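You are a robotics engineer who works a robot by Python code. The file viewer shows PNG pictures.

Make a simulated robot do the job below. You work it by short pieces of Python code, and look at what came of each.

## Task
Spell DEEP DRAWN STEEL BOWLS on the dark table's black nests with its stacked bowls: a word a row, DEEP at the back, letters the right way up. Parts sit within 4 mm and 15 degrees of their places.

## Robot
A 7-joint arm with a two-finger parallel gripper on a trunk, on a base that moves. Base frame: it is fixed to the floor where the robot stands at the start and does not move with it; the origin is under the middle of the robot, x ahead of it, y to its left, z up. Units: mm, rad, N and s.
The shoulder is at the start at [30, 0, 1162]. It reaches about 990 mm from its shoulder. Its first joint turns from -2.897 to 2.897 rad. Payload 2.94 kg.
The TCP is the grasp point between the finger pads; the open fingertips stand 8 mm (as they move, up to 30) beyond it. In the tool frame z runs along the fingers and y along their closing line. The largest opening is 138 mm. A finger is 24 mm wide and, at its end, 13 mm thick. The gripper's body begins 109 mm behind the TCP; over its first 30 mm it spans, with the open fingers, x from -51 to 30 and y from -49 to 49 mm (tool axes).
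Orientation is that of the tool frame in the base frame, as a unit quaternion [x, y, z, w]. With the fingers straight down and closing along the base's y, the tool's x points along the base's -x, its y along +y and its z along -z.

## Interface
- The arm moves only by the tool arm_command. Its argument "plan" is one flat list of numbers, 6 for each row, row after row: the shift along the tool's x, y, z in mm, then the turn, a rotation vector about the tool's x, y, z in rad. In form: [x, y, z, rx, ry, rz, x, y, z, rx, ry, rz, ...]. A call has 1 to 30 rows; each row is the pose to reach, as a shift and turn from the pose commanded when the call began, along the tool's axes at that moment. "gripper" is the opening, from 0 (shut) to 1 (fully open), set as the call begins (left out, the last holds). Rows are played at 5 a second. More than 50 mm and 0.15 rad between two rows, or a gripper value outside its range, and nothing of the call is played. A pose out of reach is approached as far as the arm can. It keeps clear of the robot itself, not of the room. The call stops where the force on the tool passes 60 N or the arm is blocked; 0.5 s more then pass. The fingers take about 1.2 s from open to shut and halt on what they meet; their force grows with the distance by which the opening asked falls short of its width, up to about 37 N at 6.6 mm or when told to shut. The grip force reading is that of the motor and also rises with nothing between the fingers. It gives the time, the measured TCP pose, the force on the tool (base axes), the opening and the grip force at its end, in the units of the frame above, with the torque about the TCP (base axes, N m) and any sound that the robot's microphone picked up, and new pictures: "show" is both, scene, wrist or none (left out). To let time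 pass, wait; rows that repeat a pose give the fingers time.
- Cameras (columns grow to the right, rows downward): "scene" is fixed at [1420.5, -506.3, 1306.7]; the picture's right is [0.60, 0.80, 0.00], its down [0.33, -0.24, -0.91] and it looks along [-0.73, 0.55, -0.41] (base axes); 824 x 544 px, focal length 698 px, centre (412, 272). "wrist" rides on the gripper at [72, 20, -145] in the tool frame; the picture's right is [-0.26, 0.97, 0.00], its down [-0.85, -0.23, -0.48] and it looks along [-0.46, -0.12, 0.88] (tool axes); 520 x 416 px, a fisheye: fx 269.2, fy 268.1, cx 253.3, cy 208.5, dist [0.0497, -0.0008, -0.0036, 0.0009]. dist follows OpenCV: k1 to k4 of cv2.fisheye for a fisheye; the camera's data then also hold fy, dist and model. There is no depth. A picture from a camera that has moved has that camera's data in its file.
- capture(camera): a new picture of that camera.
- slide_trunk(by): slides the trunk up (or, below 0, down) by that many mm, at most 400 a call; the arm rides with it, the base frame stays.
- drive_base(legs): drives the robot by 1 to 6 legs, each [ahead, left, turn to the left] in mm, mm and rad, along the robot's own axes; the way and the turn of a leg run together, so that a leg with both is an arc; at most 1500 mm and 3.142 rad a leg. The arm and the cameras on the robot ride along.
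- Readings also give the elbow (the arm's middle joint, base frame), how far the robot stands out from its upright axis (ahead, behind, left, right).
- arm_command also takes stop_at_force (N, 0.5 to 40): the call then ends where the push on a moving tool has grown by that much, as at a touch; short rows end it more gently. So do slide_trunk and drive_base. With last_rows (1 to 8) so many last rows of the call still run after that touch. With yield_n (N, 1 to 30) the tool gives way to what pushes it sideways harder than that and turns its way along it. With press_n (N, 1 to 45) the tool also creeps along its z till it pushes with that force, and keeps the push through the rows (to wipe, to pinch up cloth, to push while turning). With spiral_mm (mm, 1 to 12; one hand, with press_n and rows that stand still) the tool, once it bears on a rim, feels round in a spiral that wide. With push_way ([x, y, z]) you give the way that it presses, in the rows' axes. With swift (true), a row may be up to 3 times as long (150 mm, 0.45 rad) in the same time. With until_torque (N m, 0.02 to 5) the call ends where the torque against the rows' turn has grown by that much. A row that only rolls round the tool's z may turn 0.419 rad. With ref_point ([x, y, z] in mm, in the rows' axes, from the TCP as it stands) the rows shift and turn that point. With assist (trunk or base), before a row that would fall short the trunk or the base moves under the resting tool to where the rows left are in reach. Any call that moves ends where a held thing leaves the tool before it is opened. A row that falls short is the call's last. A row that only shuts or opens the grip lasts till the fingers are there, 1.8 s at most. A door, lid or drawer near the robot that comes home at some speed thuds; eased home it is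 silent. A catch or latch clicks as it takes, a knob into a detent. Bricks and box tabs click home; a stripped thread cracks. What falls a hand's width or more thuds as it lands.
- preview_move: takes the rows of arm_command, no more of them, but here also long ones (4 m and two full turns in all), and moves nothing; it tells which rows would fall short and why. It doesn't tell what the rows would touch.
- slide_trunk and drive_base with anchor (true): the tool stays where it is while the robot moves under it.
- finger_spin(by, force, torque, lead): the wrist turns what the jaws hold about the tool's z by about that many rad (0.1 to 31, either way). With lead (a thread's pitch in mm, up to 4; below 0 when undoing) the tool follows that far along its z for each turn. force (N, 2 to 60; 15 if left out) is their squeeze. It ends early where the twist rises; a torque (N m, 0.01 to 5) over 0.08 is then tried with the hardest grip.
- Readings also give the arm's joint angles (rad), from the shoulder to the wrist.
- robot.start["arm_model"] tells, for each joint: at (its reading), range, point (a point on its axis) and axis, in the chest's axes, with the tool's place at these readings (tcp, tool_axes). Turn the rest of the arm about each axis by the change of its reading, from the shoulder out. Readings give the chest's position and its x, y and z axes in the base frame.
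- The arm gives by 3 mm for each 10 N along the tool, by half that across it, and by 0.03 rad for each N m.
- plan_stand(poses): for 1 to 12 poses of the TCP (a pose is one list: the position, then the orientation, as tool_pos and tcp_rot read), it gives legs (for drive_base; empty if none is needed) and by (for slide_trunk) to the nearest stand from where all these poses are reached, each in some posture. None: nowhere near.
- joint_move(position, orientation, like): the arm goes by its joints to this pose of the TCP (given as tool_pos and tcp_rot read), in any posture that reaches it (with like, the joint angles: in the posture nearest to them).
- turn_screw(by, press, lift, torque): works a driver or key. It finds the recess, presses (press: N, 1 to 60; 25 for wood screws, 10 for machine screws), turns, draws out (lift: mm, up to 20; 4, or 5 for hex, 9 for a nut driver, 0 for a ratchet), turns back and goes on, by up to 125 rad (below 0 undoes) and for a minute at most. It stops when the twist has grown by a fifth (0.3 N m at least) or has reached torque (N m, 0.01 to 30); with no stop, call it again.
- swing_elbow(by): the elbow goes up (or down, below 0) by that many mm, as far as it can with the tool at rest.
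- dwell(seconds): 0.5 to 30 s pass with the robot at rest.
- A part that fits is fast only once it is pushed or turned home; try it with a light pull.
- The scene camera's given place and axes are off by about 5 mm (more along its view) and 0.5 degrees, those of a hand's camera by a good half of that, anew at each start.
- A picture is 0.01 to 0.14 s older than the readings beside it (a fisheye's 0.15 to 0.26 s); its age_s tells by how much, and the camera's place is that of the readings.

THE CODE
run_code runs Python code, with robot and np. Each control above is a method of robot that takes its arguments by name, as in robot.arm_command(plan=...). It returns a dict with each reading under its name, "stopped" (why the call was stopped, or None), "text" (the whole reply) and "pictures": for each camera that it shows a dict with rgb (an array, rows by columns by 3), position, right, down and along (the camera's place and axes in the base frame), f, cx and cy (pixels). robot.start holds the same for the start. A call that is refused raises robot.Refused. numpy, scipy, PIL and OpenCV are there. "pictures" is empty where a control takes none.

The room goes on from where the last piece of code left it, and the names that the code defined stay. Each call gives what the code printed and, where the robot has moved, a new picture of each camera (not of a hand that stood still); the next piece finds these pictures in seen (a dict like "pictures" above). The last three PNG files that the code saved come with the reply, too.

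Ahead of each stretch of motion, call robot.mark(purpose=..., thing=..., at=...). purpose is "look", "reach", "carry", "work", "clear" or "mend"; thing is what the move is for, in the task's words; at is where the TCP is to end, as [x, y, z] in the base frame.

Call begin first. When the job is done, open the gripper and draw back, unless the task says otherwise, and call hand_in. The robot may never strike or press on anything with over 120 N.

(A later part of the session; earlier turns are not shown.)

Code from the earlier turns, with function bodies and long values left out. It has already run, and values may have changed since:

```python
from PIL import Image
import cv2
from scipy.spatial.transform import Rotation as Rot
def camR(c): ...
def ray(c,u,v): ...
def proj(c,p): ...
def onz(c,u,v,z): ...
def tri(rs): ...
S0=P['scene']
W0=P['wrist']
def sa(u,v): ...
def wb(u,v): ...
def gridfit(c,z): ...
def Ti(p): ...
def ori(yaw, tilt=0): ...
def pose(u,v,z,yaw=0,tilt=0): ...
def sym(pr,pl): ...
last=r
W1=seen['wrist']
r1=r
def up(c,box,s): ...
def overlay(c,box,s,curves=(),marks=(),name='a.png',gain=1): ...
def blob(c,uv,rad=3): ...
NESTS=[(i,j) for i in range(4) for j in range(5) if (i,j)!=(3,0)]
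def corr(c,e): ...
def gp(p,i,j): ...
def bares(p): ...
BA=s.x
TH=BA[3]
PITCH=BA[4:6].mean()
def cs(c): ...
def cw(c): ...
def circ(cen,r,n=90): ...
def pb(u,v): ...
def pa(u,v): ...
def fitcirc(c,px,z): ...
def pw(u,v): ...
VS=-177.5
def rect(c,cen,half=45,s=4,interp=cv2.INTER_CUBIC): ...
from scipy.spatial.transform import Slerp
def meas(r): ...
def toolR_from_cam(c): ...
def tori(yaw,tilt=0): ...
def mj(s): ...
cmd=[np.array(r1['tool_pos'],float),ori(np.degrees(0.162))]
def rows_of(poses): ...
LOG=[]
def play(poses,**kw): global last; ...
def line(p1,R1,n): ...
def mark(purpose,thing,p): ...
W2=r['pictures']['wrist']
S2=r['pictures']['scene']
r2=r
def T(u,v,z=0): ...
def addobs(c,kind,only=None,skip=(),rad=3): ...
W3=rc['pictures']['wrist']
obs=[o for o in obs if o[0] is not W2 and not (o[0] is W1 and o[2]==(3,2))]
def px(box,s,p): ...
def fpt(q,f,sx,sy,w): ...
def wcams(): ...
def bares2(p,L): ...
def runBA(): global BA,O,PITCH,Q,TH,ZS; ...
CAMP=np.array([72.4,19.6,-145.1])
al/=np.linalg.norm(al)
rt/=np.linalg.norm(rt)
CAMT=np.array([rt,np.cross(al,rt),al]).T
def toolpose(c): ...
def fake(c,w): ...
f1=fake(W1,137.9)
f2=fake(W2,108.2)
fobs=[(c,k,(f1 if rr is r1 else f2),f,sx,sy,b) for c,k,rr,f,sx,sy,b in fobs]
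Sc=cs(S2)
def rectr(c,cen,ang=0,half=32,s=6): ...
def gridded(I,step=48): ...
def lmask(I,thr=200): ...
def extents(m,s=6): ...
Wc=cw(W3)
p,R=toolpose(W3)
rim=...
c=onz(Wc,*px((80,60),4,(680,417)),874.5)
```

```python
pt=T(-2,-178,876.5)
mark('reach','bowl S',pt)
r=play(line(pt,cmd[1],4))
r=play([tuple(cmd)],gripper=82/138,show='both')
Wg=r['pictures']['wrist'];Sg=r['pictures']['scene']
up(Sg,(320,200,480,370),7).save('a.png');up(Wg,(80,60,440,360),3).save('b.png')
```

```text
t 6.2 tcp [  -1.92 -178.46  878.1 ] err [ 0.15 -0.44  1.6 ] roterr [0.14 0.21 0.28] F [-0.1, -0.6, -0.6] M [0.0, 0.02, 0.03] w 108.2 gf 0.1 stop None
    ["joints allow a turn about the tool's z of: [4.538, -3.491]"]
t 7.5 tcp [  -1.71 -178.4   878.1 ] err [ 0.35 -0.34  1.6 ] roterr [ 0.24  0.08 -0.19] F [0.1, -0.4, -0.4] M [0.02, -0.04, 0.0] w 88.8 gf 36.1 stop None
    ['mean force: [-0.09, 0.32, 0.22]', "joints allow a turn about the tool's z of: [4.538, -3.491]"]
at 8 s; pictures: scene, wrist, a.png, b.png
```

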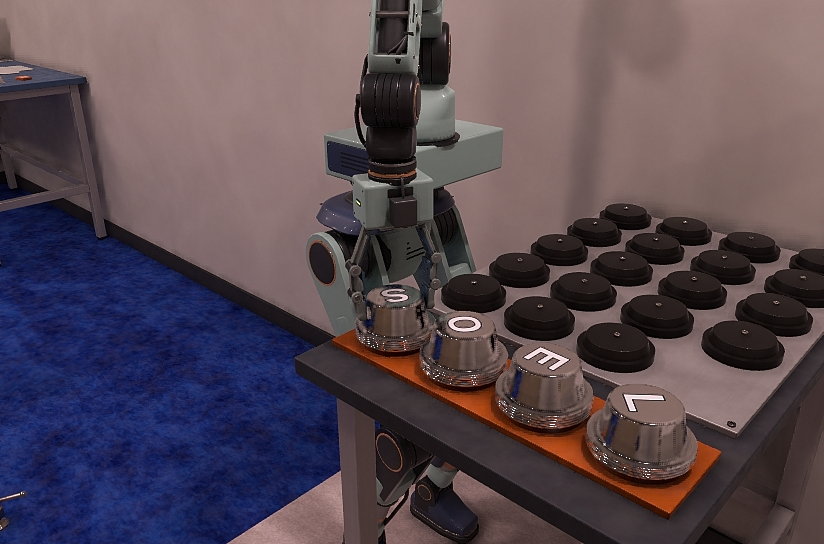

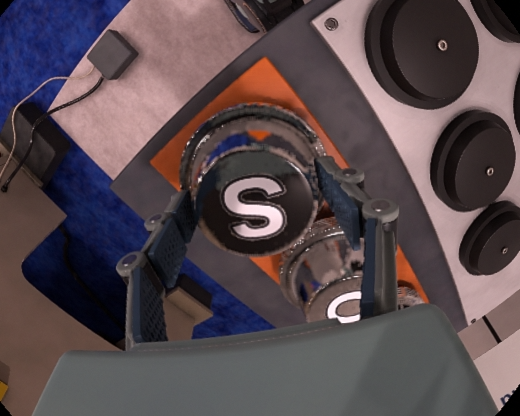

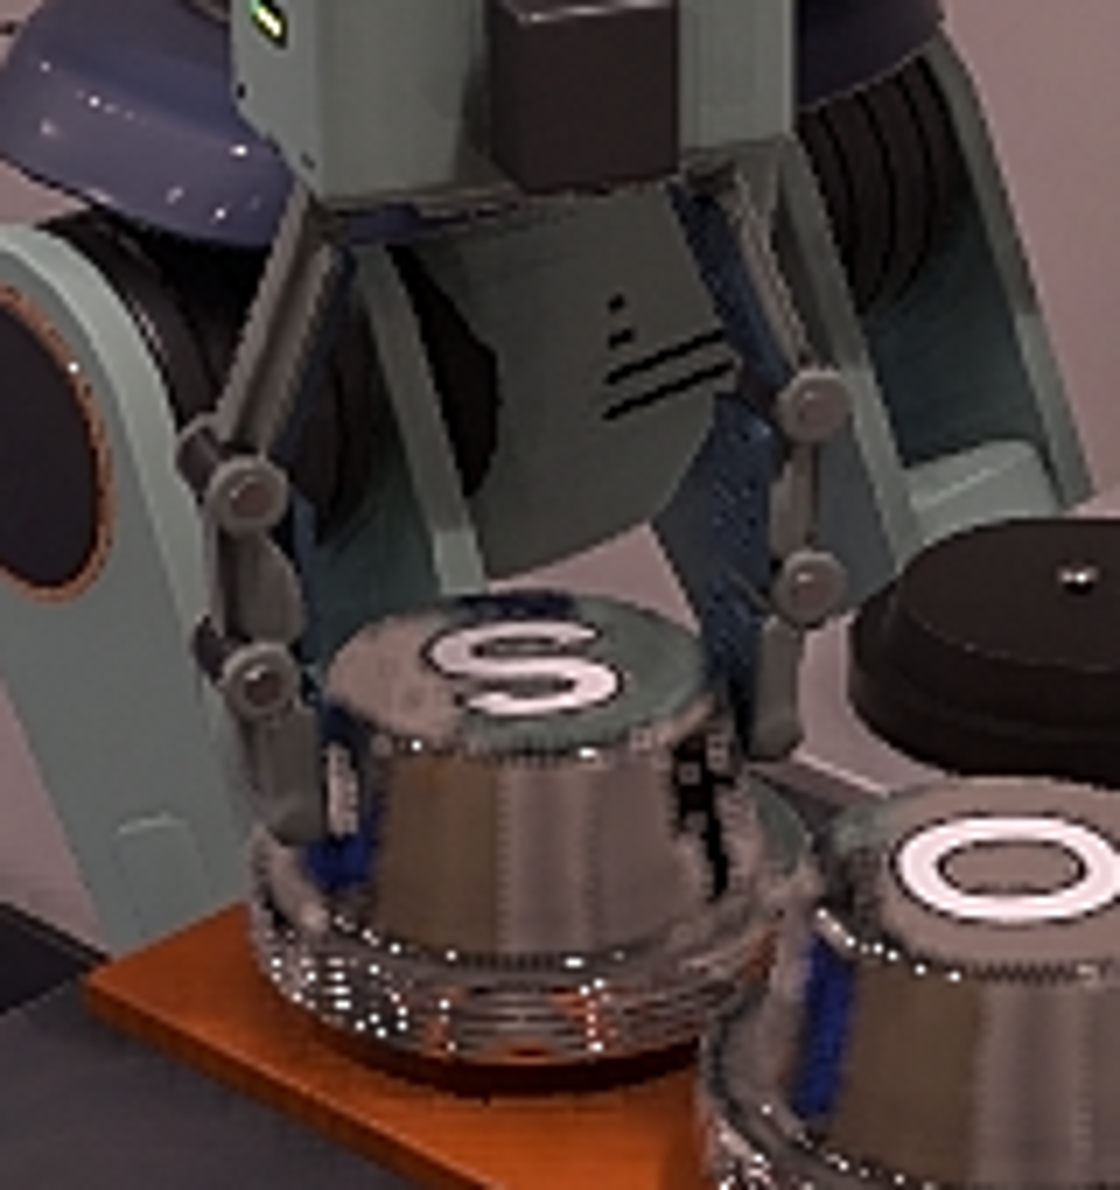

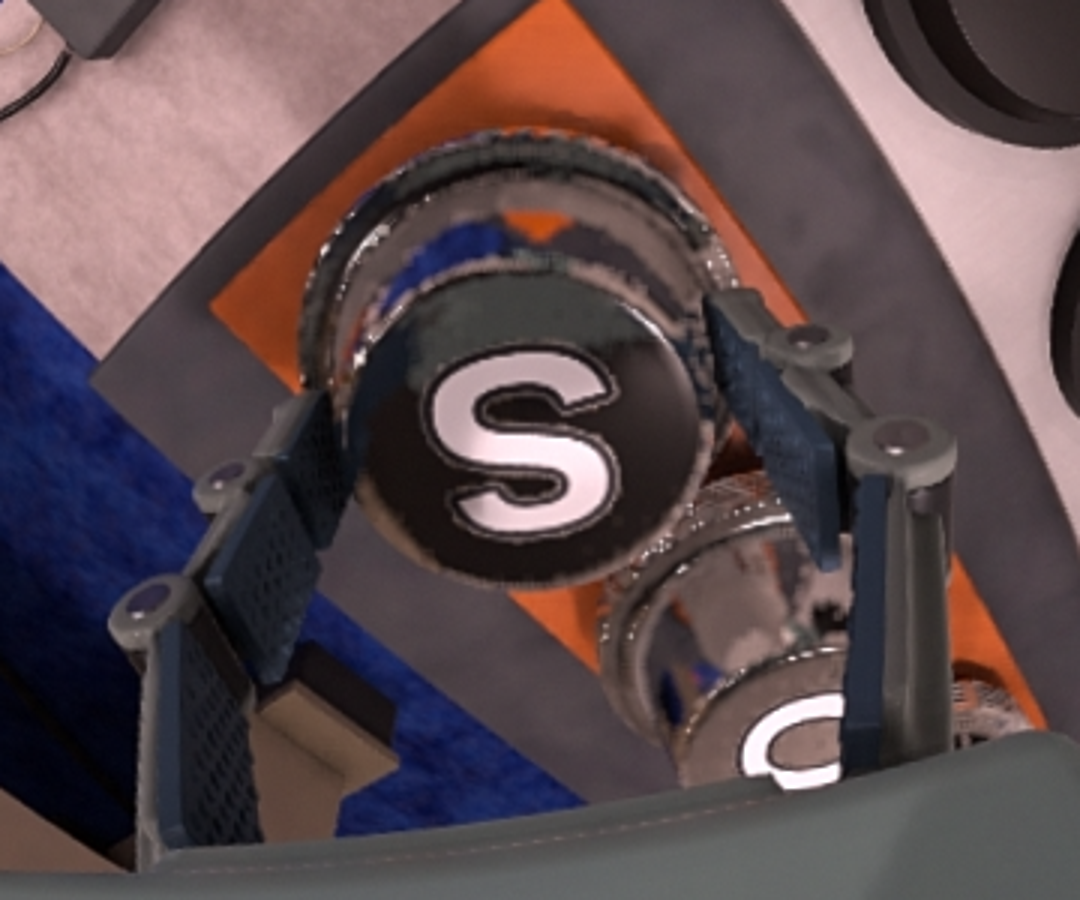

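```python
pg=cmd[0].copy()
mark('carry','bowl S',T(0,0,860))
r=play(line(pg+[0,0,24],cmd[1],4),gripper=85.4/138,show='both')
Wl=r['pictures']['wrist'];Sl=r['pictures']['scene']
up(Sl,(320,200,480,370),7).save('a.png');up(Wl,(80,60,440,360),3).save('b.png')
```

```text
t 8.7 tcp [  -0.1  -179.08  901.6 ] err [ 2.05 -0.74  1.1 ] roterr [ 0.24  0.08 -0.19] F [-1.1, 0.2, -0.5] M [-0.02, 0.01, -0.02] w 88.8 gf 16.2 stop None
    ["joints allow a turn about the tool's z of: [4.538, -3.491]"]
at 9 s; pictures: scene, wrist, a.png, b.png
```

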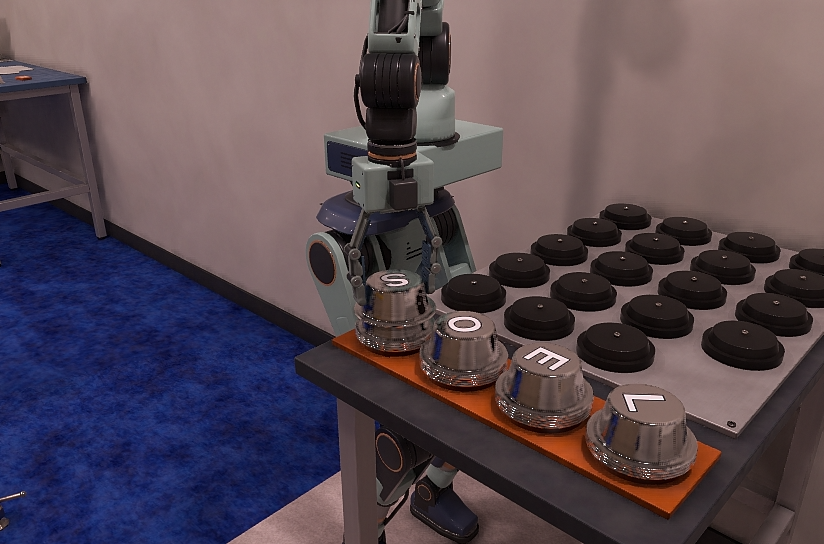

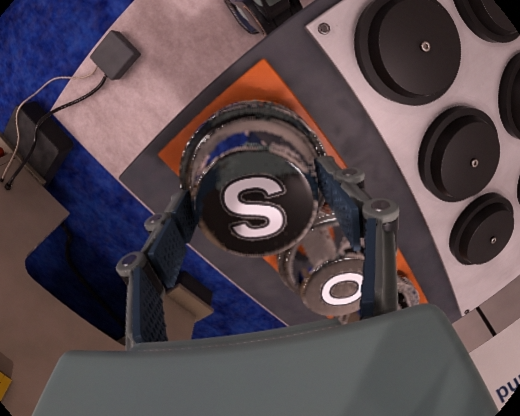

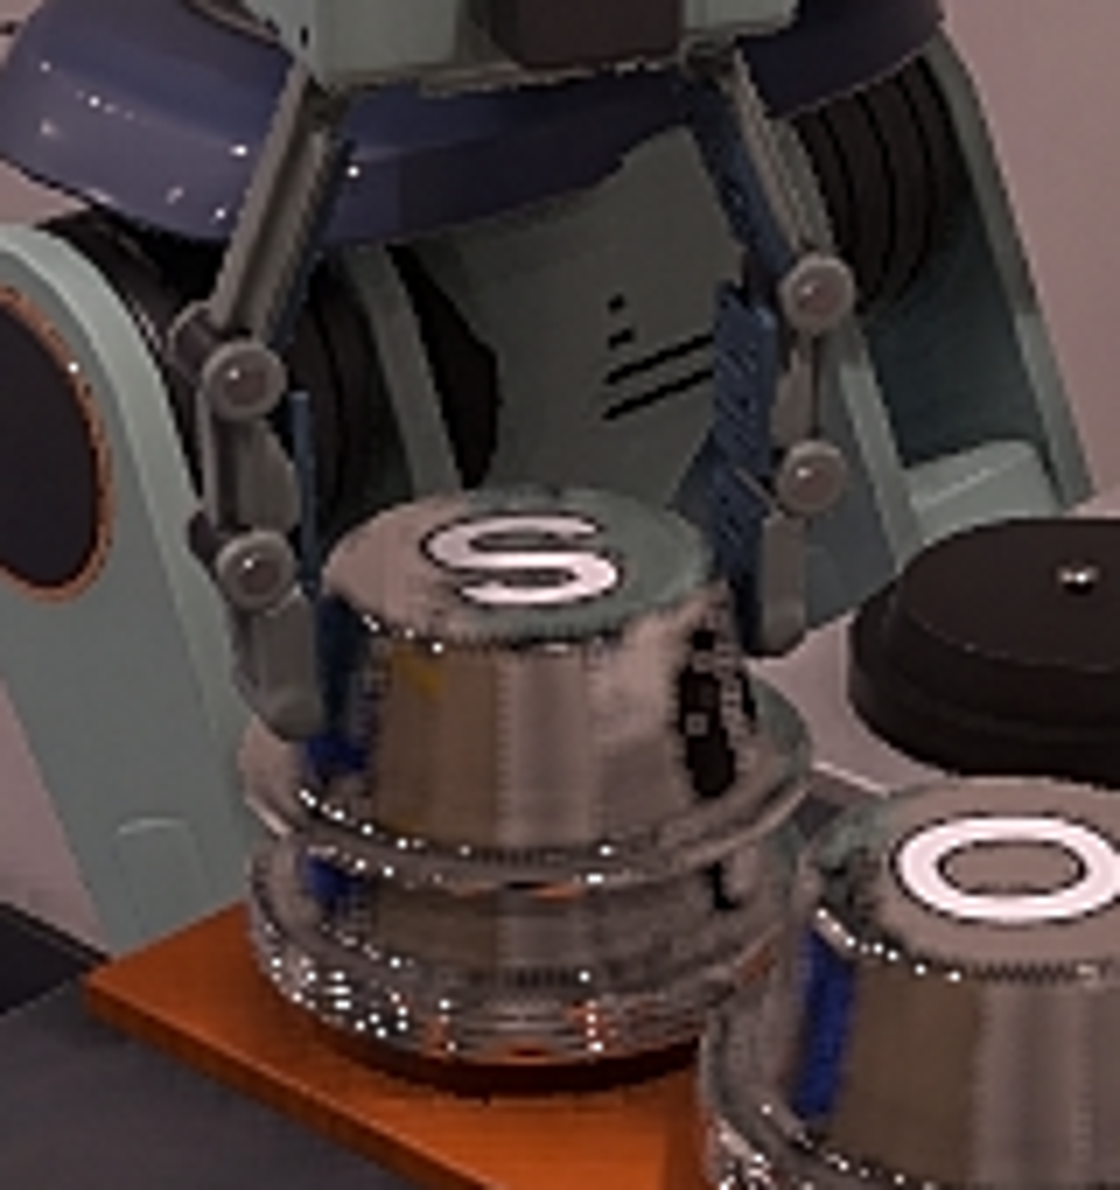

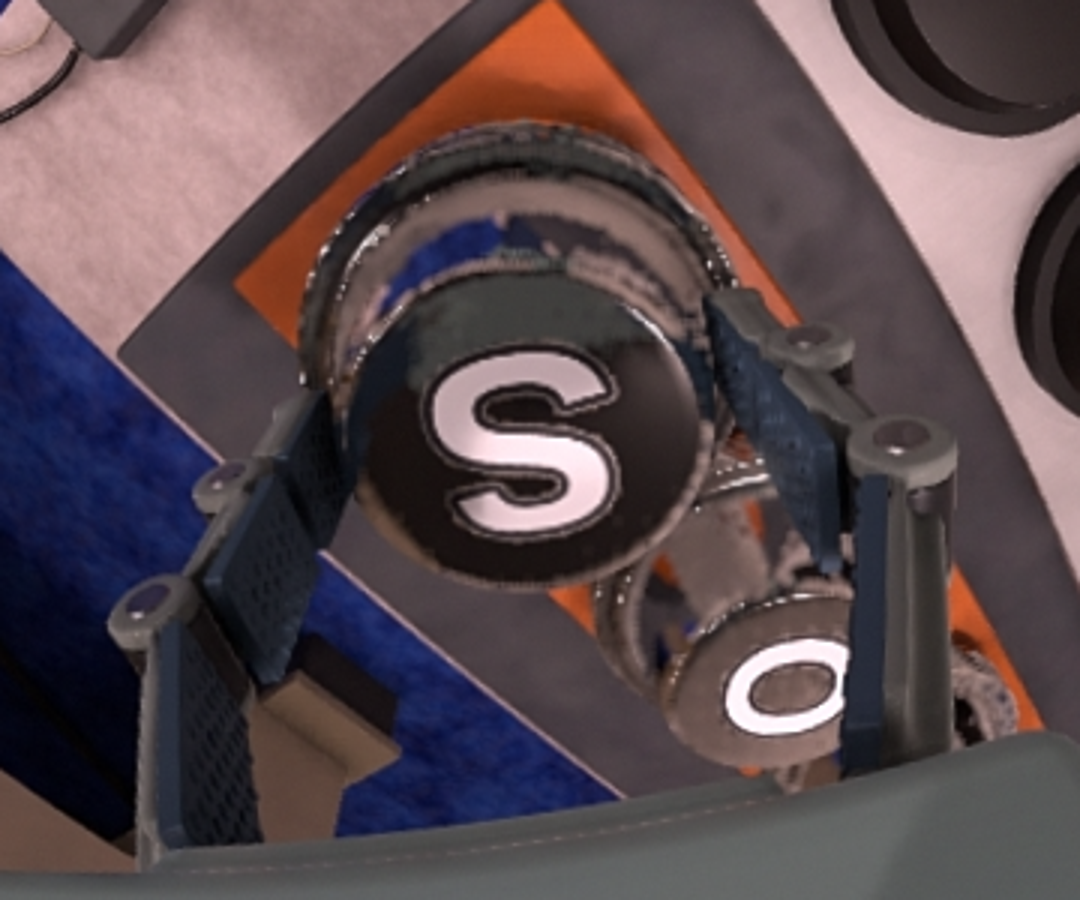

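```python
def addobs(c,only=None,skip=(),tol=4.5):
    n=[];cc=cw(c)
    for (i,j) in (only or NESTS):
        if (i,j) in skip: continue
        p=proj(cc,gp(BA,i,j));d=np.linalg.norm(gp(BA,i,j)-cc['position'])
        if d>480: continue
        b=blob(c,p,int(np.ceil(4.0*269/d+1.5)))
        if b is not None and np.linalg.norm(b-p)<tol: obs.append((c,'w',(i,j),b)); n.append(((i,j),np.round(b-p,1)))
    return n
for c,L in ((Wg,[(443,45.5),(490,171.5),(505,250.5)]),(Wl,[(426,46.5),(474,163),(493,240)])):
    for k,p in zip([(0,0),(1,0),(2,0)],L):
        b=blob(c,p,[7,6,4][k[0]]);print(k,b,b-proj(cw(c),gp(BA,*k)));obs.append((c,'w',k,b))
runBA()
def letter_cen(c,cen,ang=0,thr=170):
    m=lmask(rectr(c,cen,ang),thr);Y,X=np.nonzero(m);s=6
    u=-((Y.min()+Y.max())/2-m.shape[0]/2+.5)/s;v=-((X.min()+X.max())/2-m.shape[1]/2+.5)/s
    t=TH+np.radians(ang)
    return np.array(cen)+u*np.array([np.cos(t),np.sin(t),0])+v*np.array([-np.sin(t),np.cos(t),0]),(np.ptp(Y)+1)/s,(np.ptp(X)+1)/s
for z in (872,874,876):
  for c in (cw(W2),cw(Wg),cs(S0)):
    q,h,w=letter_cen(c,T(-2,-177.5,z),-31);print(z,Ti(q),h,w)
p,R=toolpose(Wg);q,_,_=letter_cen(cw(Wg),T(-2,-177.5,874.5),-31);print('in hand',R.inv().apply(q-p),Ti(p))
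```

```text
(0, 0) [442.17  44.89] [ 1.92 -1.69]
(1, 0) [489.71 171.22] [ 2.11 -0.37]
(2, 0) [504.58 250.38] [1.95 0.02]
(0, 0) [425.3   46.08] [ 1.85 -0.45]
(1, 0) [474.49 162.82] [1.76 0.79]
(2, 0) [493.09 240.19] [1.23 1.23]
[669.2589 174.947  837.0245   0.1715 125.9016 125.9364] 9.82829827715597
[ 0.1576  5.0745 -4.2344  0.0025 -0.0018  0.0026] [ 0.8261 -1.2683 -0.9523  0.0012 -0.0039 -0.0057]
[ 12.5584  13.6534 -28.1473  14.7167 -67.7022  12.4037   7.8206  11.4679   0.4768]
[[ 0.0545 -0.0763 -0.0148  0.0006  0.0015 -0.0019]
 [ 0.2513 -0.5975  0.0243  0.0009 -0.0001  0.0001]
 [ 0.4724  0.8589 -0.7008 -0.002   0.0023  0.0028]
 [-0.0462  0.1895  0.7712 -0.0004 -0.0021  0.0005]
 [ 0.0115 -0.2641  0.8175  0.0004 -0.0008 -0.0023]]
sd [0.6255 0.7518 1.5982 0.0019 0.4136 0.4222 1.8406 1.6237 3.3415 0.0009 0.0019 0.0011 0.3761 0.7324 1.4186 0.0018 0.0019 0.0012]
rms 0.12910082693327044 finger res [-0.25  0.27  0.22  0.08 -0.11 -0.34 -0.3   1.02 -0.72 -0.05 -0.19  0.12 -0.55  0.23  0.62  0.16 -0.17 -0.32  0.31 -0.21  0.82 -0.06 -0.12 -0.69 -0.06 -0.14
 -0.28 -0.05  0.26  0.7   0.52  0.14  0.24  0.25 -0.26 -0.08 -0.68 -0.66  0.1   0.06]
872 [  -1.24 -177.86  872.  ] 41.666666666666664 35.166666666666664
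872 [   1.89 -179.93  872.  ] 42.5 35.833333333333336
872 [  -5.85 -171.3   872.  ] 42.333333333333336 35.0
874 [  -1.73 -177.37  874.  ] 41.333333333333336 34.833333333333336
874 [   1.04 -179.23  874.  ] 42.0 35.5
874 [  -2.9  -174.14  874.  ] 42.0 34.833333333333336
876 [  -2.29 -176.84  876.  ] 40.833333333333336 34.5
876 [   0.27 -178.57  876.  ] 41.333333333333336 34.833333333333336
876 [   0.04 -177.17  876.  ] 41.833333333333336 34.666666666666664
in hand [-4.2   0.1   3.57] [  -2.97 -177.36  878.09]
at 9 s; pictures: none, as the robot has not moved
```

```python
def cwp(c):
    L=wcams();k=[i for i,x in enumerate(L) if x is c][0]
    return corr(corr(c,BA[27+6*k:33+6*k]),BA[12:18]),corr(c,BA[27+6*k:33+6*k])
def letter_c2(c,cen,ang=0,s=6):
    I=rectr(c,cen,ang,half=26).min(2).astype(float)
    hi=np.percentile(I,88);m=I>hi*0.72
    n,lab,st,ce=cv2.connectedComponentsWithStats(m.astype(np.uint8));k=1+np.argmax(st[1:,4]);Y,X=np.nonzero(lab==k)
    u=-(Y.mean()-m.shape[0]/2+.5)/s;v=-(X.mean()-m.shape[1]/2+.5)/s;t=TH+np.radians(ang)
    return np.array(cen)+u*np.array([np.cos(t),np.sin(t),0])+v*np.array([-np.sin(t),np.cos(t),0]),np.hypot(Y.std(),X.std())/s
for z in (874,876,878):
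  for n,c in (('W1',cwp(W1)[0]),('W2',cwp(W2)[0]),('S0',cs(S0)),('Wg',cwp(Wg)[0]),('Sg',cs(Sg))):
    q,h=letter_c2(c,T(-1,-177.5,z),-31);print(z,n,Ti(q),round(h,2))
for c,z in ((Wg,876),(Wl,900)):
    cc,cn=cwp(c);p,R=toolpose(cn);q,h=letter_c2(cc,T(-1,-177.5,z),-31);print('in hand',R.inv().apply(q-p),Ti(p),h)
```

```text
874 W1 [   0.24 -178.08  874.  ] 15.87
874 W2 [  -0.57 -177.33  874.  ] 15.66
874 S0 [  -3.35 -174.37  874.  ] 15.68
874 Wg [   0.83 -179.58  874.  ] 15.81
874 Sg [  -2.56 -175.13  874.  ] 15.49
876 W1 [   0.37 -177.89  876.  ] 15.8
876 W2 [  -1.09 -176.87  876.  ] 15.51
876 S0 [  -0.4  -177.29  876.  ] 15.61
876 Wg [   0.01 -178.92  876.  ] 15.61
876 Sg [   0.37 -178.03  876.  ] 15.42
878 W1 [   0.5  -177.69  878.  ] 15.72
878 W2 [  -1.6  -176.42  878.  ] 15.37
878 S0 [   2.53 -180.22  878.  ] 15.54
878 Wg [  -0.81 -178.25  878.  ] 15.4
878 Sg [   3.31 -180.97  878.  ] 15.35
in hand [-2.89  0.37  1.52] [  -2.76 -178.03  877.53] 15.605998771948085
in hand [-2.7   0.35  1.09] [  -2.54 -177.89  901.1 ] 15.57464838046275
at 9 s; pictures: none, as the robot has not moved
```

```python
def hop(p1,R1,zc0,zc1,ztop,v0=70,v1=50,vmax=225,acc=450):
    p0,Ra=cmd;p1=np.array(p1,float);d=np.linalg.norm((p1-p0)[:2]);e=np.r_[(p1-p0)[:2]/d,0];rh=min(d/2,70)
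    zc0=max(zc0,p0[2]);zc1=max(zc1,p1[2])
    a=np.linspace(0,np.pi/2,60)
    H=np.r_[np.zeros(40),rh*(1-np.cos(a)),np.linspace(rh,d-rh,80),d-rh+rh*np.sin(a),np.full(40,d)]
    Z=np.r_[np.linspace(p0[2],zc0,40),zc0+(ztop-zc0)*np.sin(a),np.full(80,ztop),zc1+(ztop-zc1)*np.cos(a),np.linspace(zc1,p1[2],40)]
    s=np.r_[0,np.cumsum(np.hypot(np.diff(H),np.diff(Z)))];S=np.linspace(0,s[-1],int(s[-1])+2);H=np.interp(S,s,H);Z=np.interp(S,s,Z);ds=S[1]
    ang=np.unwrap(np.arctan2(np.gradient(Z),np.gradient(H)));from scipy.ndimage import gaussian_filter1d as gf
    kap=np.abs(gf(np.gradient(ang)/ds,8))+1e-6
    sa_,sb=max(zc0-p0[2]-8,0),S[-1]-max(zc1-p1[2]-8,0)
    x=np.clip((S-sa_)/(sb-sa_),0,1);fr=0.5*x+0.5*mj(x)
    rot=(R1*Ra.inv()).magnitude()
    v=np.minimum(vmax,np.sqrt(600/kap));v=np.minimum(v,0.66/(np.abs(np.gradient(fr))/ds*rot+1e-9))
    v=np.minimum(v,v0+2.5*S);v=np.minimum(v,v1+2.5*(S[-1]-S));v[0]=v[-1]=8
    for k in range(1,len(v)): v[k]=min(v[k],np.sqrt(v[k-1]**2+2*acc*ds))
    for k in range(len(v)-2,-1,-1): v[k]=min(v[k],np.sqrt(v[k+1]**2+2*acc*ds))
    t=np.r_[0,np.cumsum(2*ds/(v[1:]+v[:-1]))];n=int(np.ceil(t[-1]/.2));ts=np.linspace(0,t[-1],n+1)[1:]
    sl=Slerp([0,1],Rot.concatenate([Ra,R1]))
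    return [(np.r_[(p0+e*np.interp(q,t,H))[:2],np.interp(q,t,Z)],sl(float(np.clip(np.interp(q,t,fr),0,1)))) for q in ts]
Rp=tori(5.5);off=np.array([-2.5,0.3,0])
pt=T(0,0,886)-Rp.apply(off)
ps=hop(pt,Rp,922,900,938,v0=120,v1=70)
print(np.array([Ti(p) for p,_ in ps]));print(robot.preview_move(plan=rows_of(ps))['text'])
r=play(ps,show='both')
Wh=r['pictures']['wrist'];Sh=r['pictures']['scene']
overlay(cs(Sh),(400,190,560,340),7,[circ(T(0,0,885),38),circ(T(0,0,843),58),circ(T(0,0,819),53)],gain=1.4)
up(Wh,(80,0,520,330),3).save('b.png')
```

```text
[[  -1.85 -177.6   909.34]
 [  -1.87 -173.7   927.26]
 [  -1.95 -149.31  934.85]
 [  -2.08 -110.77  937.98]
 [  -2.22  -71.8   938.  ]
 [  -2.35  -32.4   931.86]
 [  -2.44   -5.92  914.6 ]
 [  -2.46   -0.54  894.84]
 [  -2.46   -0.54  886.  ]]
every row is in reach
t 11.1 tcp [ -0.85  -1.63 887.7 ] err [ 1.77 -0.8   1.7 ] roterr [-0.02  0.11 -0.04] F [0.1, 0.2, -1.1] M [0.0, 0.0, -0.02] w 88.8 gf 16.2 stop None
    ["joints allow a turn about the tool's z of: [4.712, -3.665]"]
at 11 s; pictures: scene, wrist, a.png, b.png
```

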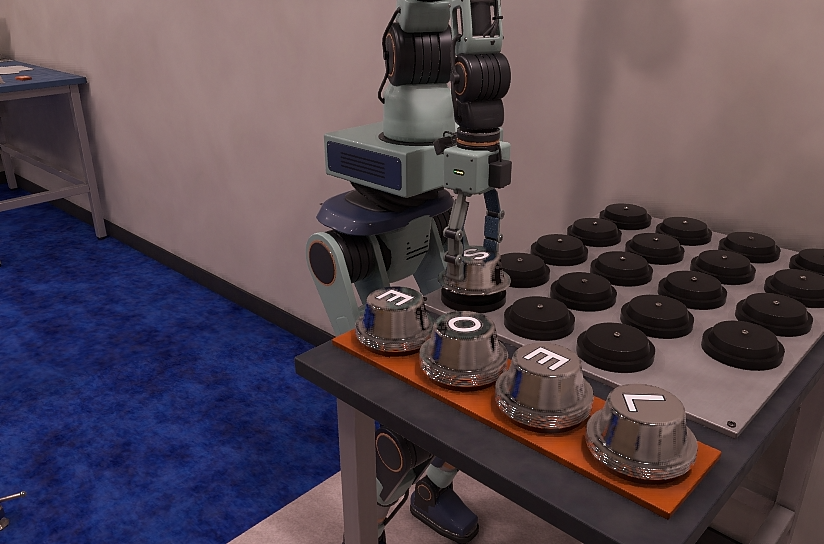

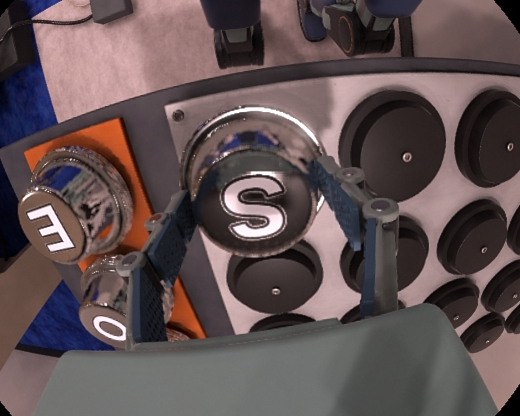

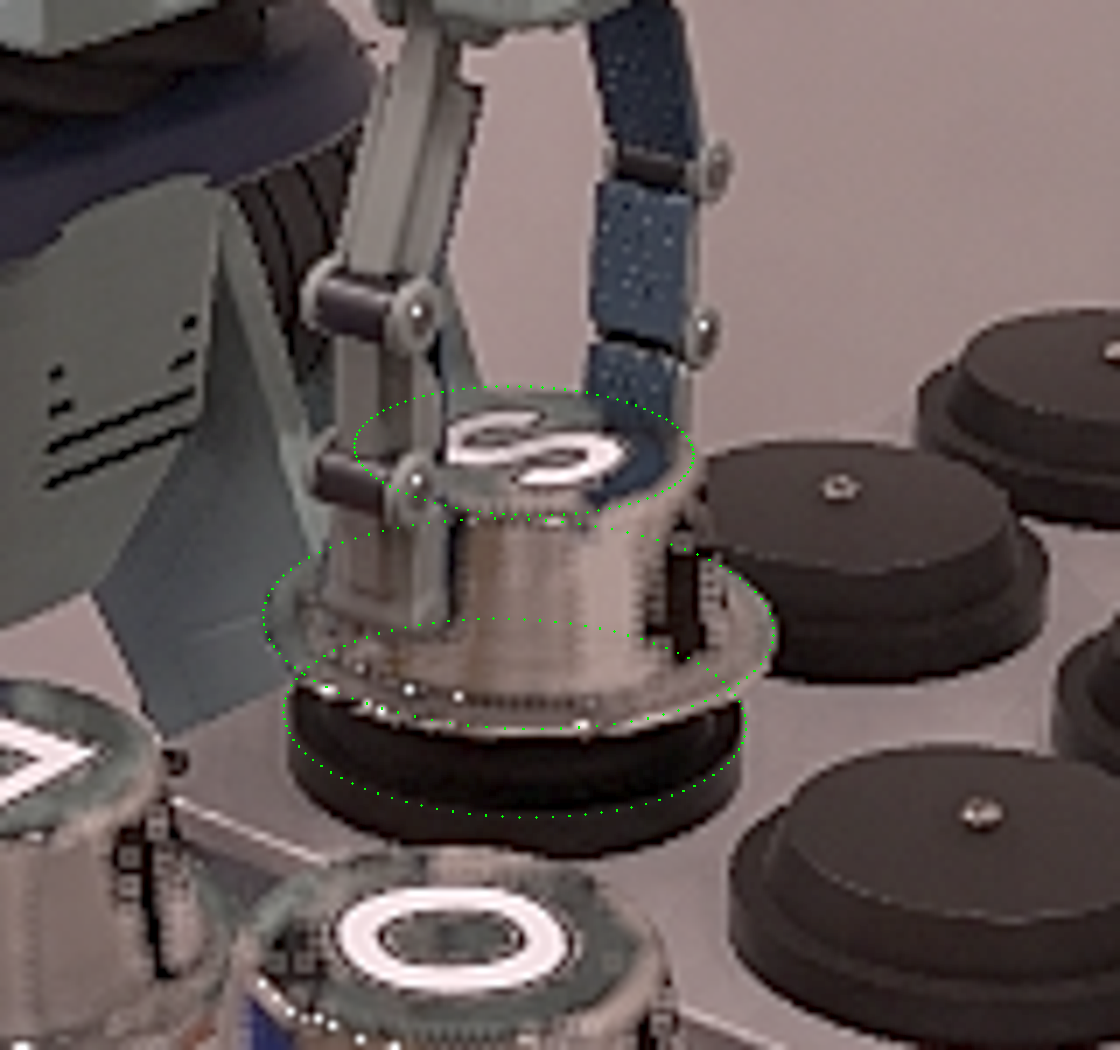

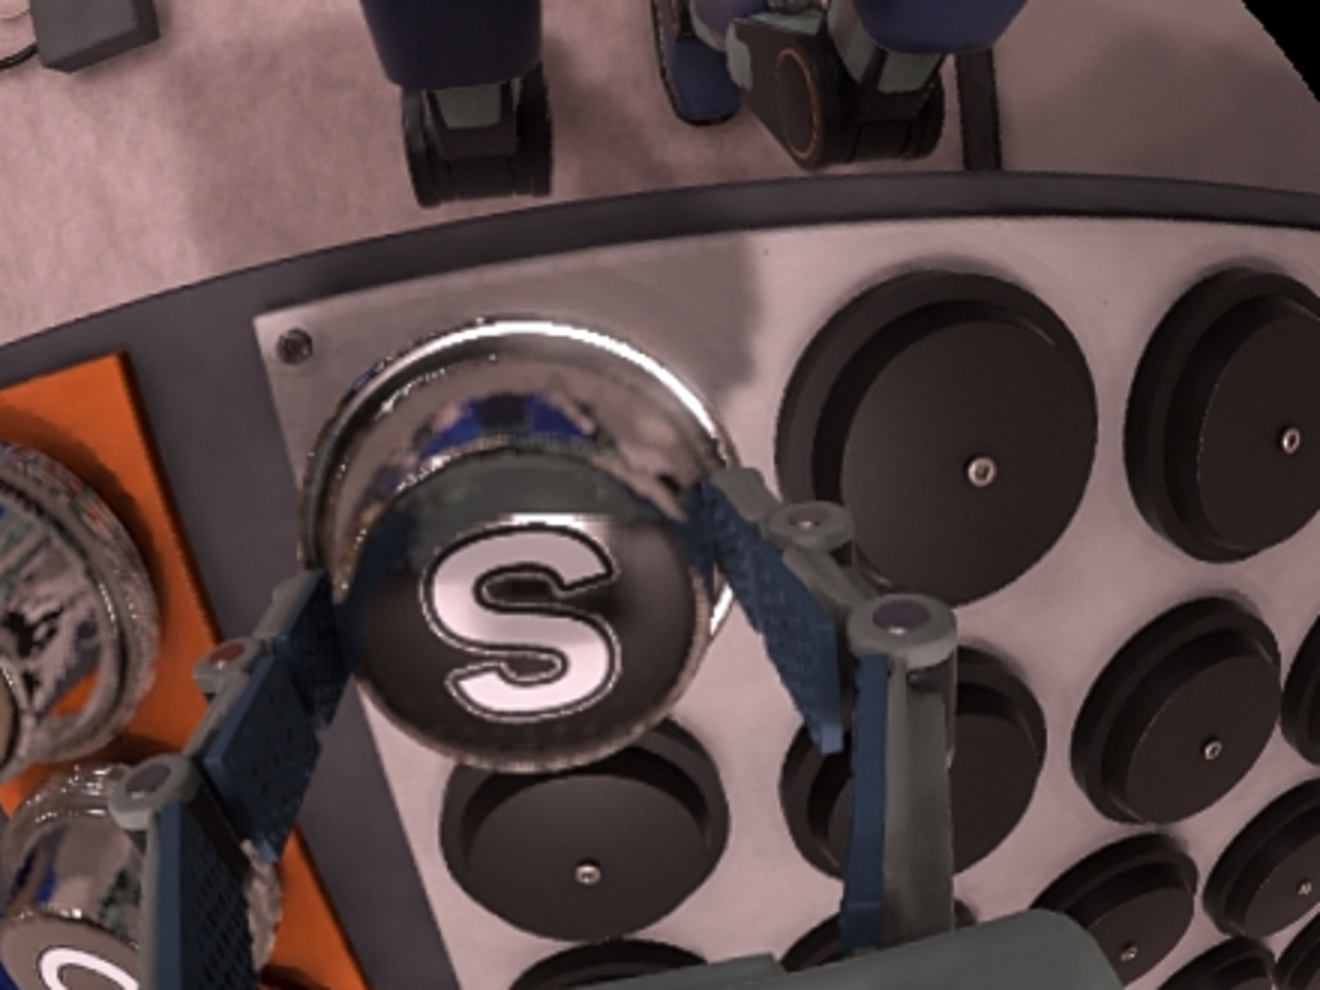

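```python
print(addobs(Wh,only=[(0,1),(0,2),(1,0),(1,2),(2,2),(1,3)]))
runBA()
cc,cn=cwp(Wh);p,R=toolpose(cn);q,h=letter_c2(cc,T(0,0,p[2]-1.4),0);print('bowl',Ti(q),'in hand',R.inv().apply(q-p),h)
dq=(T(0,0,0)-q)*[1,1,0]
if np.linalg.norm(dq)<3:
    p0=cmd[0].copy()
    ps=[(p0+dq*min(1,k/2)+[0,0,-z],cmd[1]) for k,z in zip(range(1,9),(5,10,15,19,22,24.5,27,29))]
    r=play(ps,stop_at_force=3,show='both')
    Sd=r['pictures']['scene']
    overlay(cs(Sd),(400,190,560,340),7,[circ(T(0,0,861),38),circ(T(0,0,819),58)],gain=1.4)
```

```text
[((0, 1), array([ 1.7, -0.6])), ((0, 2), array([ 1.5, -0.4])), ((1, 0), array([ 0.8, -0.3])), ((1, 2), array([ 1.2, -0.3])), ((2, 2), array([ 1., -0.]))]
[668.9646 175.2648 837.0162   0.1718 126.0062 126.0797] 9.843671880591842
[ 0.2451  5.0506 -4.674   0.0026 -0.0019  0.0024] [ 0.7477 -1.2556 -0.9477  0.0013 -0.0036 -0.006 ]
[ 12.6221  13.5892 -28.2275  14.6464 -67.7524  12.357    7.8339  11.4849   0.4808]
[[ 0.0374 -0.1035 -0.0429  0.0006  0.0017 -0.0019]
 [ 0.3159 -0.5718 -0.0857  0.0012  0.0003  0.0003]
 [ 0.4917  0.7312 -0.9209 -0.0017  0.0025  0.0029]
 [-0.0327  0.0824  0.5312 -0.0001 -0.0019  0.0004]
 [ 0.0349 -0.3689  0.566   0.0007 -0.0006 -0.0023]
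 [-0.2885  0.1148  0.5866 -0.0008 -0.0012 -0.0008]]
sd [0.533  0.5618 1.5484 0.0017 0.3458 0.3583 1.7146 1.622  2.9807 0.0009 0.0017 0.001  0.342  0.7171 1.3693 0.0016 0.0017 0.0012]
rms 0.12599256626594474 finger res [-0.26  0.25  0.21  0.08 -0.08 -0.28 -0.25  1.09 -0.72 -0.05 -0.19  0.14 -0.51  0.26  0.61  0.11 -0.18 -0.38  0.33 -0.18  0.84 -0.04 -0.11 -0.72 -0.05 -0.14
 -0.25 -0.04  0.33  0.73  0.58  0.13  0.18  0.33 -0.31 -0.04 -0.69 -0.61  0.09  0.1 ]
bowl [  1.95  -1.4  885.9 ] in hand [-3.24 -0.28  1.39] 15.844152412828661
t 13.1 tcp [ -0.78  -0.03 865.1 ] err [3.43 0.06 8.1 ] roterr [-0.02  0.11 -0.04] F [-0.2, -0.4, 0.1] M [0.02, 0.02, 0.02] w 88.8 gf 15.9 stop stopped in row 7: the force on the tool changed by as much as was asked; the commanded pose now lies on the row's line, as far along as the tool got
    ["joints allow a turn about the tool's z of: [4.887, -3.665]", "stopped in row 7: the force on the tool changed by as much as was asked; the commanded pose now lies on the row's line, as far along as the tool got"]
at 13 s; pictures: scene, wrist, a.png
```

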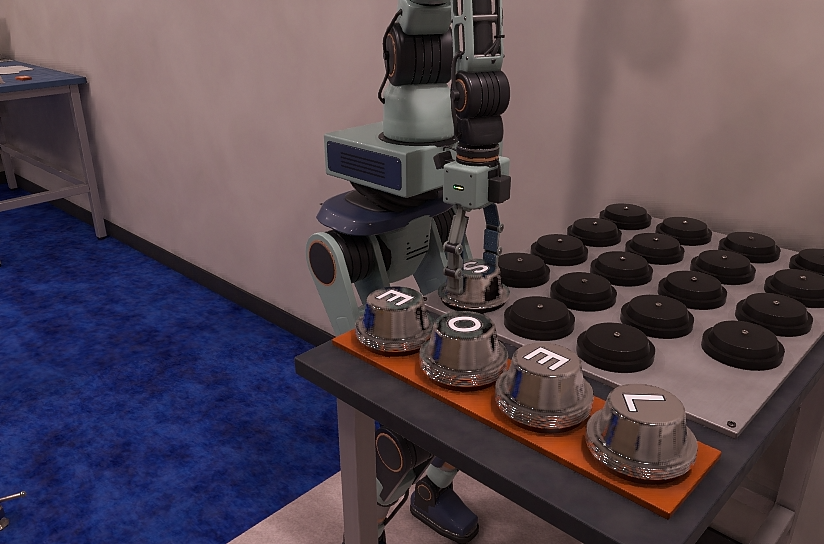

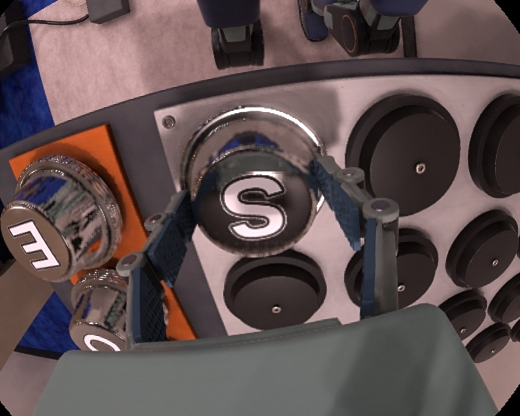

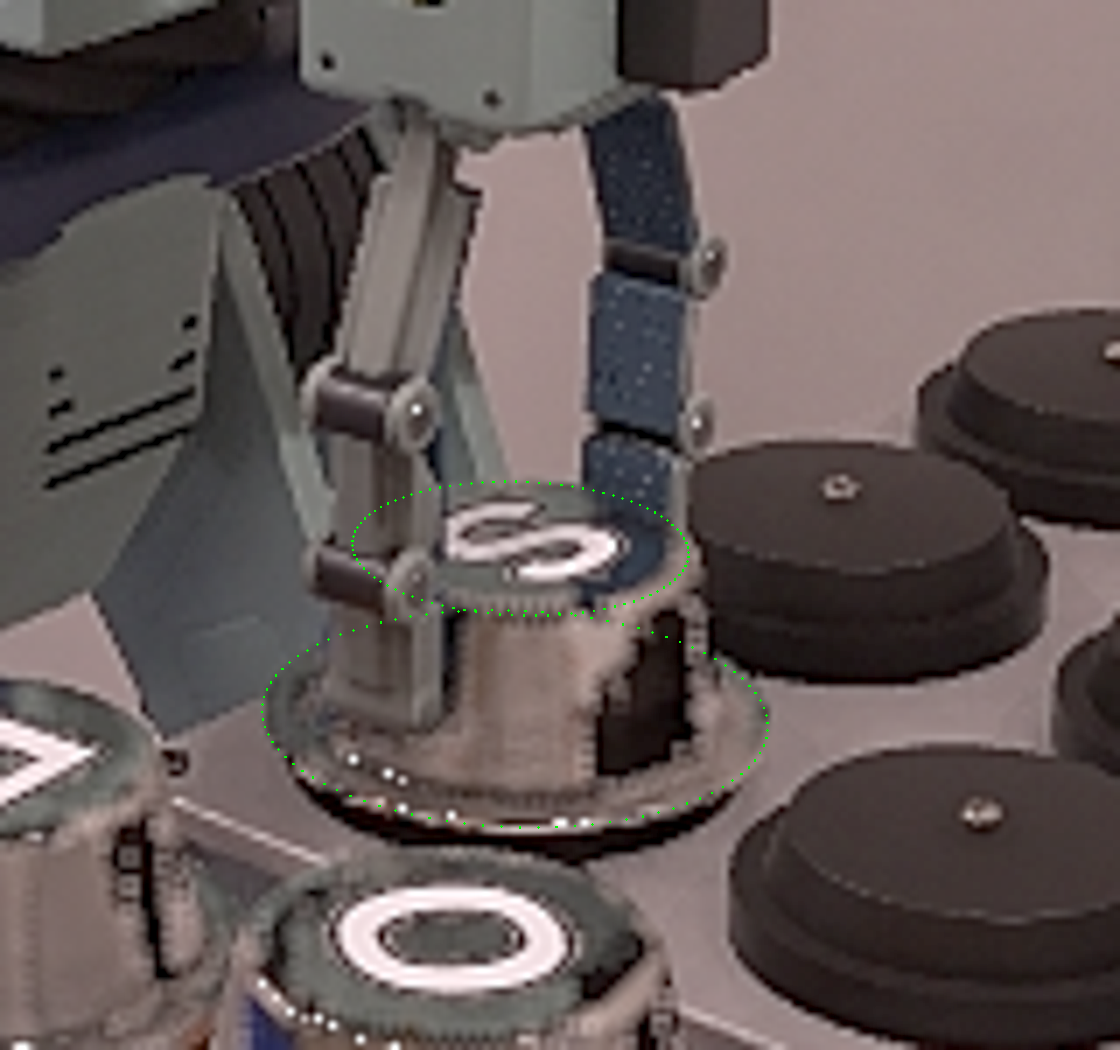

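```python
Wd=r['pictures']['wrist']
print(addobs(Wd,only=[(0,1),(0,2),(1,0),(1,2),(2,2),(1,3)]))
import io,contextlib
with contextlib.redirect_stdout(io.StringIO()): runBA()
cc,cn=cwp(Wd);p,R=toolpose(cn);q,h=letter_c2(cc,T(0,0,p[2]-1.4),0);print('tcp',Ti(p),Ti(toolpose(Wd)[0]),'bowl',Ti(q),'in hand',R.inv().apply(q-p),h,'cmd line',Ti(ps[-1][0]))
cmd[:]=[np.r_[ps[-1][0][:2],863.8],ps[-1][1]]
from PIL import ImageFont
FONT=None
for f in ('LiberationSans-Bold.ttf','Arial Bold.ttf','Arimo-Bold.ttf','DejaVuSans-Bold.ttf'):
    try: FONT=ImageFont.truetype(f,300);print('font',f);break
    except Exception as e: pass
if FONT is None: FONT=ImageFont.load_default(300);print('default font')
N=[4,5,5,4]
def ztop(n): return 862.5+3.4*(n-1)
def stack(i,z=None): return T(PITCH*i,VS,ztop(N[i]) if z is None else z)
def edgeang(c,cen):
    I=cv2.GaussianBlur(rectr(c,cen,0,half=29).min(2).astype(np.float32),(0,0),7)
    gy,gx=np.gradient(I);Y,X=np.mgrid[:I.shape[0],:I.shape[1]];m=np.hypot(X-174,Y-174)<165
    z=((gx-1j*gy)**4/(gx**2+gy**2+1e-6))[m].sum();return round(float(np.degrees(np.angle(z))/4),1)
print([edgeang(cs(Sd),stack(i)) for i in range(4)],edgeang(cw(Wd),stack(0)))
Image.fromarray(np.vstack([np.hstack([gridded(rectr(cs(Sd),stack(i),a)) for i,a in enumerate(A)]) for A in ([0]*4,[edgeang(cs(Sd),stack(0)),52,0,42])])).save('a.png')
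```

```text
[((0, 1), array([ 0.4, -0.8])), ((1, 0), array([ 0.7, -1.1])), ((1, 2), array([ 0.3, -1. ])), ((2, 2), array([ 0. , -0.8]))]
tcp [ -2.3   -0.24 863.08] [ -2.61   0.14 862.71] bowl [  0.97  -0.28 861.68] in hand [-3.26 -0.35  1.39] 15.87628627779002 cmd line [ -4.09   0.21 857.  ]
default font
[4.3, -36.4, -2.1, 40.2] 4.2
at 13 s; pictures: a.png
```

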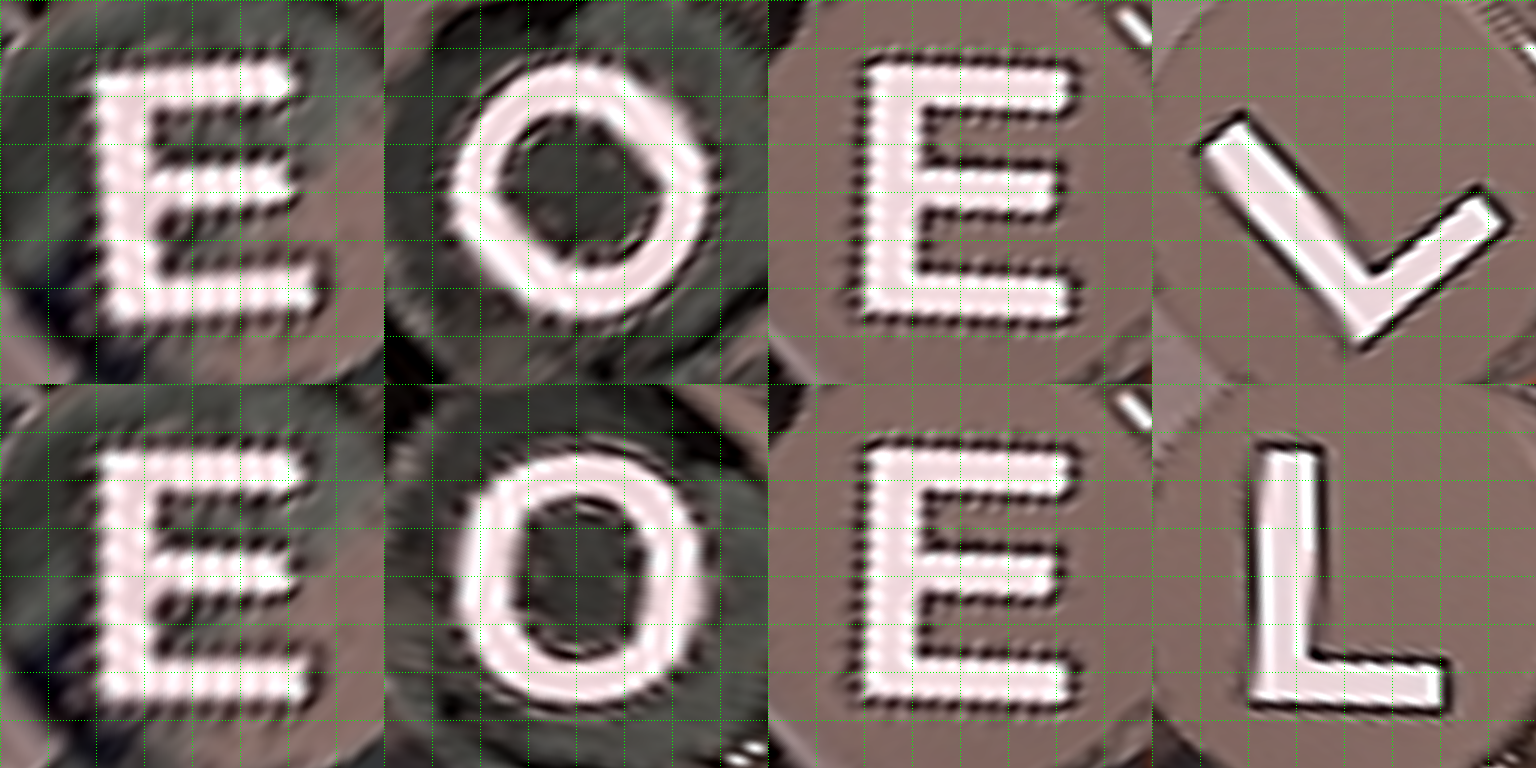

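```python
def ztop(n): return 862.0+3.5*(n-1)
cmd[0]=cmd[0]+np.array([0.9,-0.1,-0.6])
def play(poses,**kw):
    global last
    r=robot.arm_command(plan=rows_of(poses),**kw); last=r; LOG.append(r)
    p,R=meas(r)
    if r['stopped']: cmd[:]=[p,R]
    else: cmd[:]=[np.array(poses[-1][0]),poses[-1][1]]
    s=f"t {r['t']} tcp {Ti(p)} err {p-poses[-1][0]} rot {np.degrees((R*poses[-1][1].inv()).as_rotvec())}"
    if 'wrist' in r['pictures']: s+=f" camerr {toolpose(r['pictures']['wrist'])[0]-poses[-1][0]}"
    print(s,'F',r['ft_force'],'w',r['gripper_width'],'gf',r['finger_force'])
    extra=[l for l in r['text'].split('\n') if l.split(':')[0] not in ('t','tool_pos','tcp_rot','ft_force','moment','gripper_width','finger_force','joint angles','elbow','trunk travel left (down, up)','robot x, y, heading','stands out','chest position','chest axes',"joints allow a turn about the tool's z of")]
    if extra: print('   ',extra)
    if r['stopped']: raise RuntimeError(r['stopped'])
    return r
def check(ps):
    t=robot.preview_move(plan=rows_of(ps))['text']
    if not t.startswith('every row is in reach'): raise RuntimeError(t)
OPEN=106/138;GRIP=85.2/138
H={}
def release():
    mark('clear','bowl '+H.get('L','S'),cmd[0]+[0,0,30])
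    return play([tuple(cmd)],gripper=OPEN)
def pick(i,L,theta,yaw,tilt=0,lift=28):
    top=stack(i);R=tori(yaw,tilt)
    pt=top+[0,0,-25.5]-R.apply([0,0,26.5])     # fingertips 25 mm down the wall
    hi=max(ztop(max(N)),862)
    ps=hop(pt,R,max(cmd[0][2]+26,888),top[2]+30,hi+46,v0=80,v1=55);check(ps)
    mark('reach','bowl '+L,pt)
    r=play(ps)
    assert np.linalg.norm(r['ft_force'])<5 and np.linalg.norm(meas(r)[0]-pt)<5
    r=play([tuple(cmd)],gripper=GRIP,show='wrist')
    pa_=(meas(r)[0]+toolpose(r['pictures']['wrist'])[0]+2*pt)/4
    off=R.inv().apply(top-pa_);off[1]=0
    H.update(L=L,theta=theta,yaw=yaw,tilt=tilt,off=off,i=i,Wg=r['pictures']['wrist'],top=top)
    assert 86.5<r['gripper_width']<92,r['gripper_width']
    N[i]-=1
    mark('carry','bowl '+L,target(*H['nest'])[0])
    r=play(line(pt+[0,0,lift],R,3),show='both')
    H['Wl']=r['pictures']['wrist'];H['Sl']=r['pictures']['scene'];print('off',off)
    return r
def target(i,j):
    R=tori(H['yaw']-H['theta'],H['tilt']);return T(PITCH*i,PITCH*j,861.6)-R.apply(H['off']),R
def liftview():
    c=cs(H['Sl']);u,v=proj(c,H['top']).astype(int);h=int(68*698/np.linalg.norm(H['top']-c['position']))+8
    A=up(c,(u-h,v-h,u+h,v+h+10),8).resize((760,820));B=up(H['Wl'],(150,80,360,290),4).resize((820,820))
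    Image.fromarray(np.hstack([np.asarray(A),np.asarray(B)])).save('a.png')
release()
H['nest']=(0,3)
pick(1,'O',52,18);liftview()
```

```text
t 13.6 tcp [ -0.7   -0.32 865.1 ] err [2.53 0.16 1.9 ] rot [-0.02  0.11 -0.04] F [-0.1, -0.7, 0.1] w 105.5 gf 0.2
    ['mean force: [-0.22, -0.41, 0.35]']
t 16.0 tcp [ 129.74 -179.16  878.  ] err [ 3.79 -1.03  1.  ] rot [-0.03  0.11 -0.3 ] F [0.2, 0.5, -0.6] w 105.5 gf 0.0
t 16.8 tcp [ 128.52 -179.76  878.2 ] err [ 2.69 -1.83  1.2 ] rot [-0.25  0.06  0.03] camerr [ 1.65 -0.58  1.84] F [0.5, -0.4, -0.2] w 88.9 gf 16.6
    ['mean force: [0.06, -0.03, 0.04]']
t 17.9 tcp [ 128.89 -178.2   905.4 ] err [ 2.79 -0.23  0.4 ] rot [-0.25  0.06  0.03] camerr [1.11 0.47 0.21] F [-0.3, -0.6, -0.9] w 88.9 gf 17.9
off [0.68 0.   1.76]
at 18 s; pictures: scene, wrist, a.png
```

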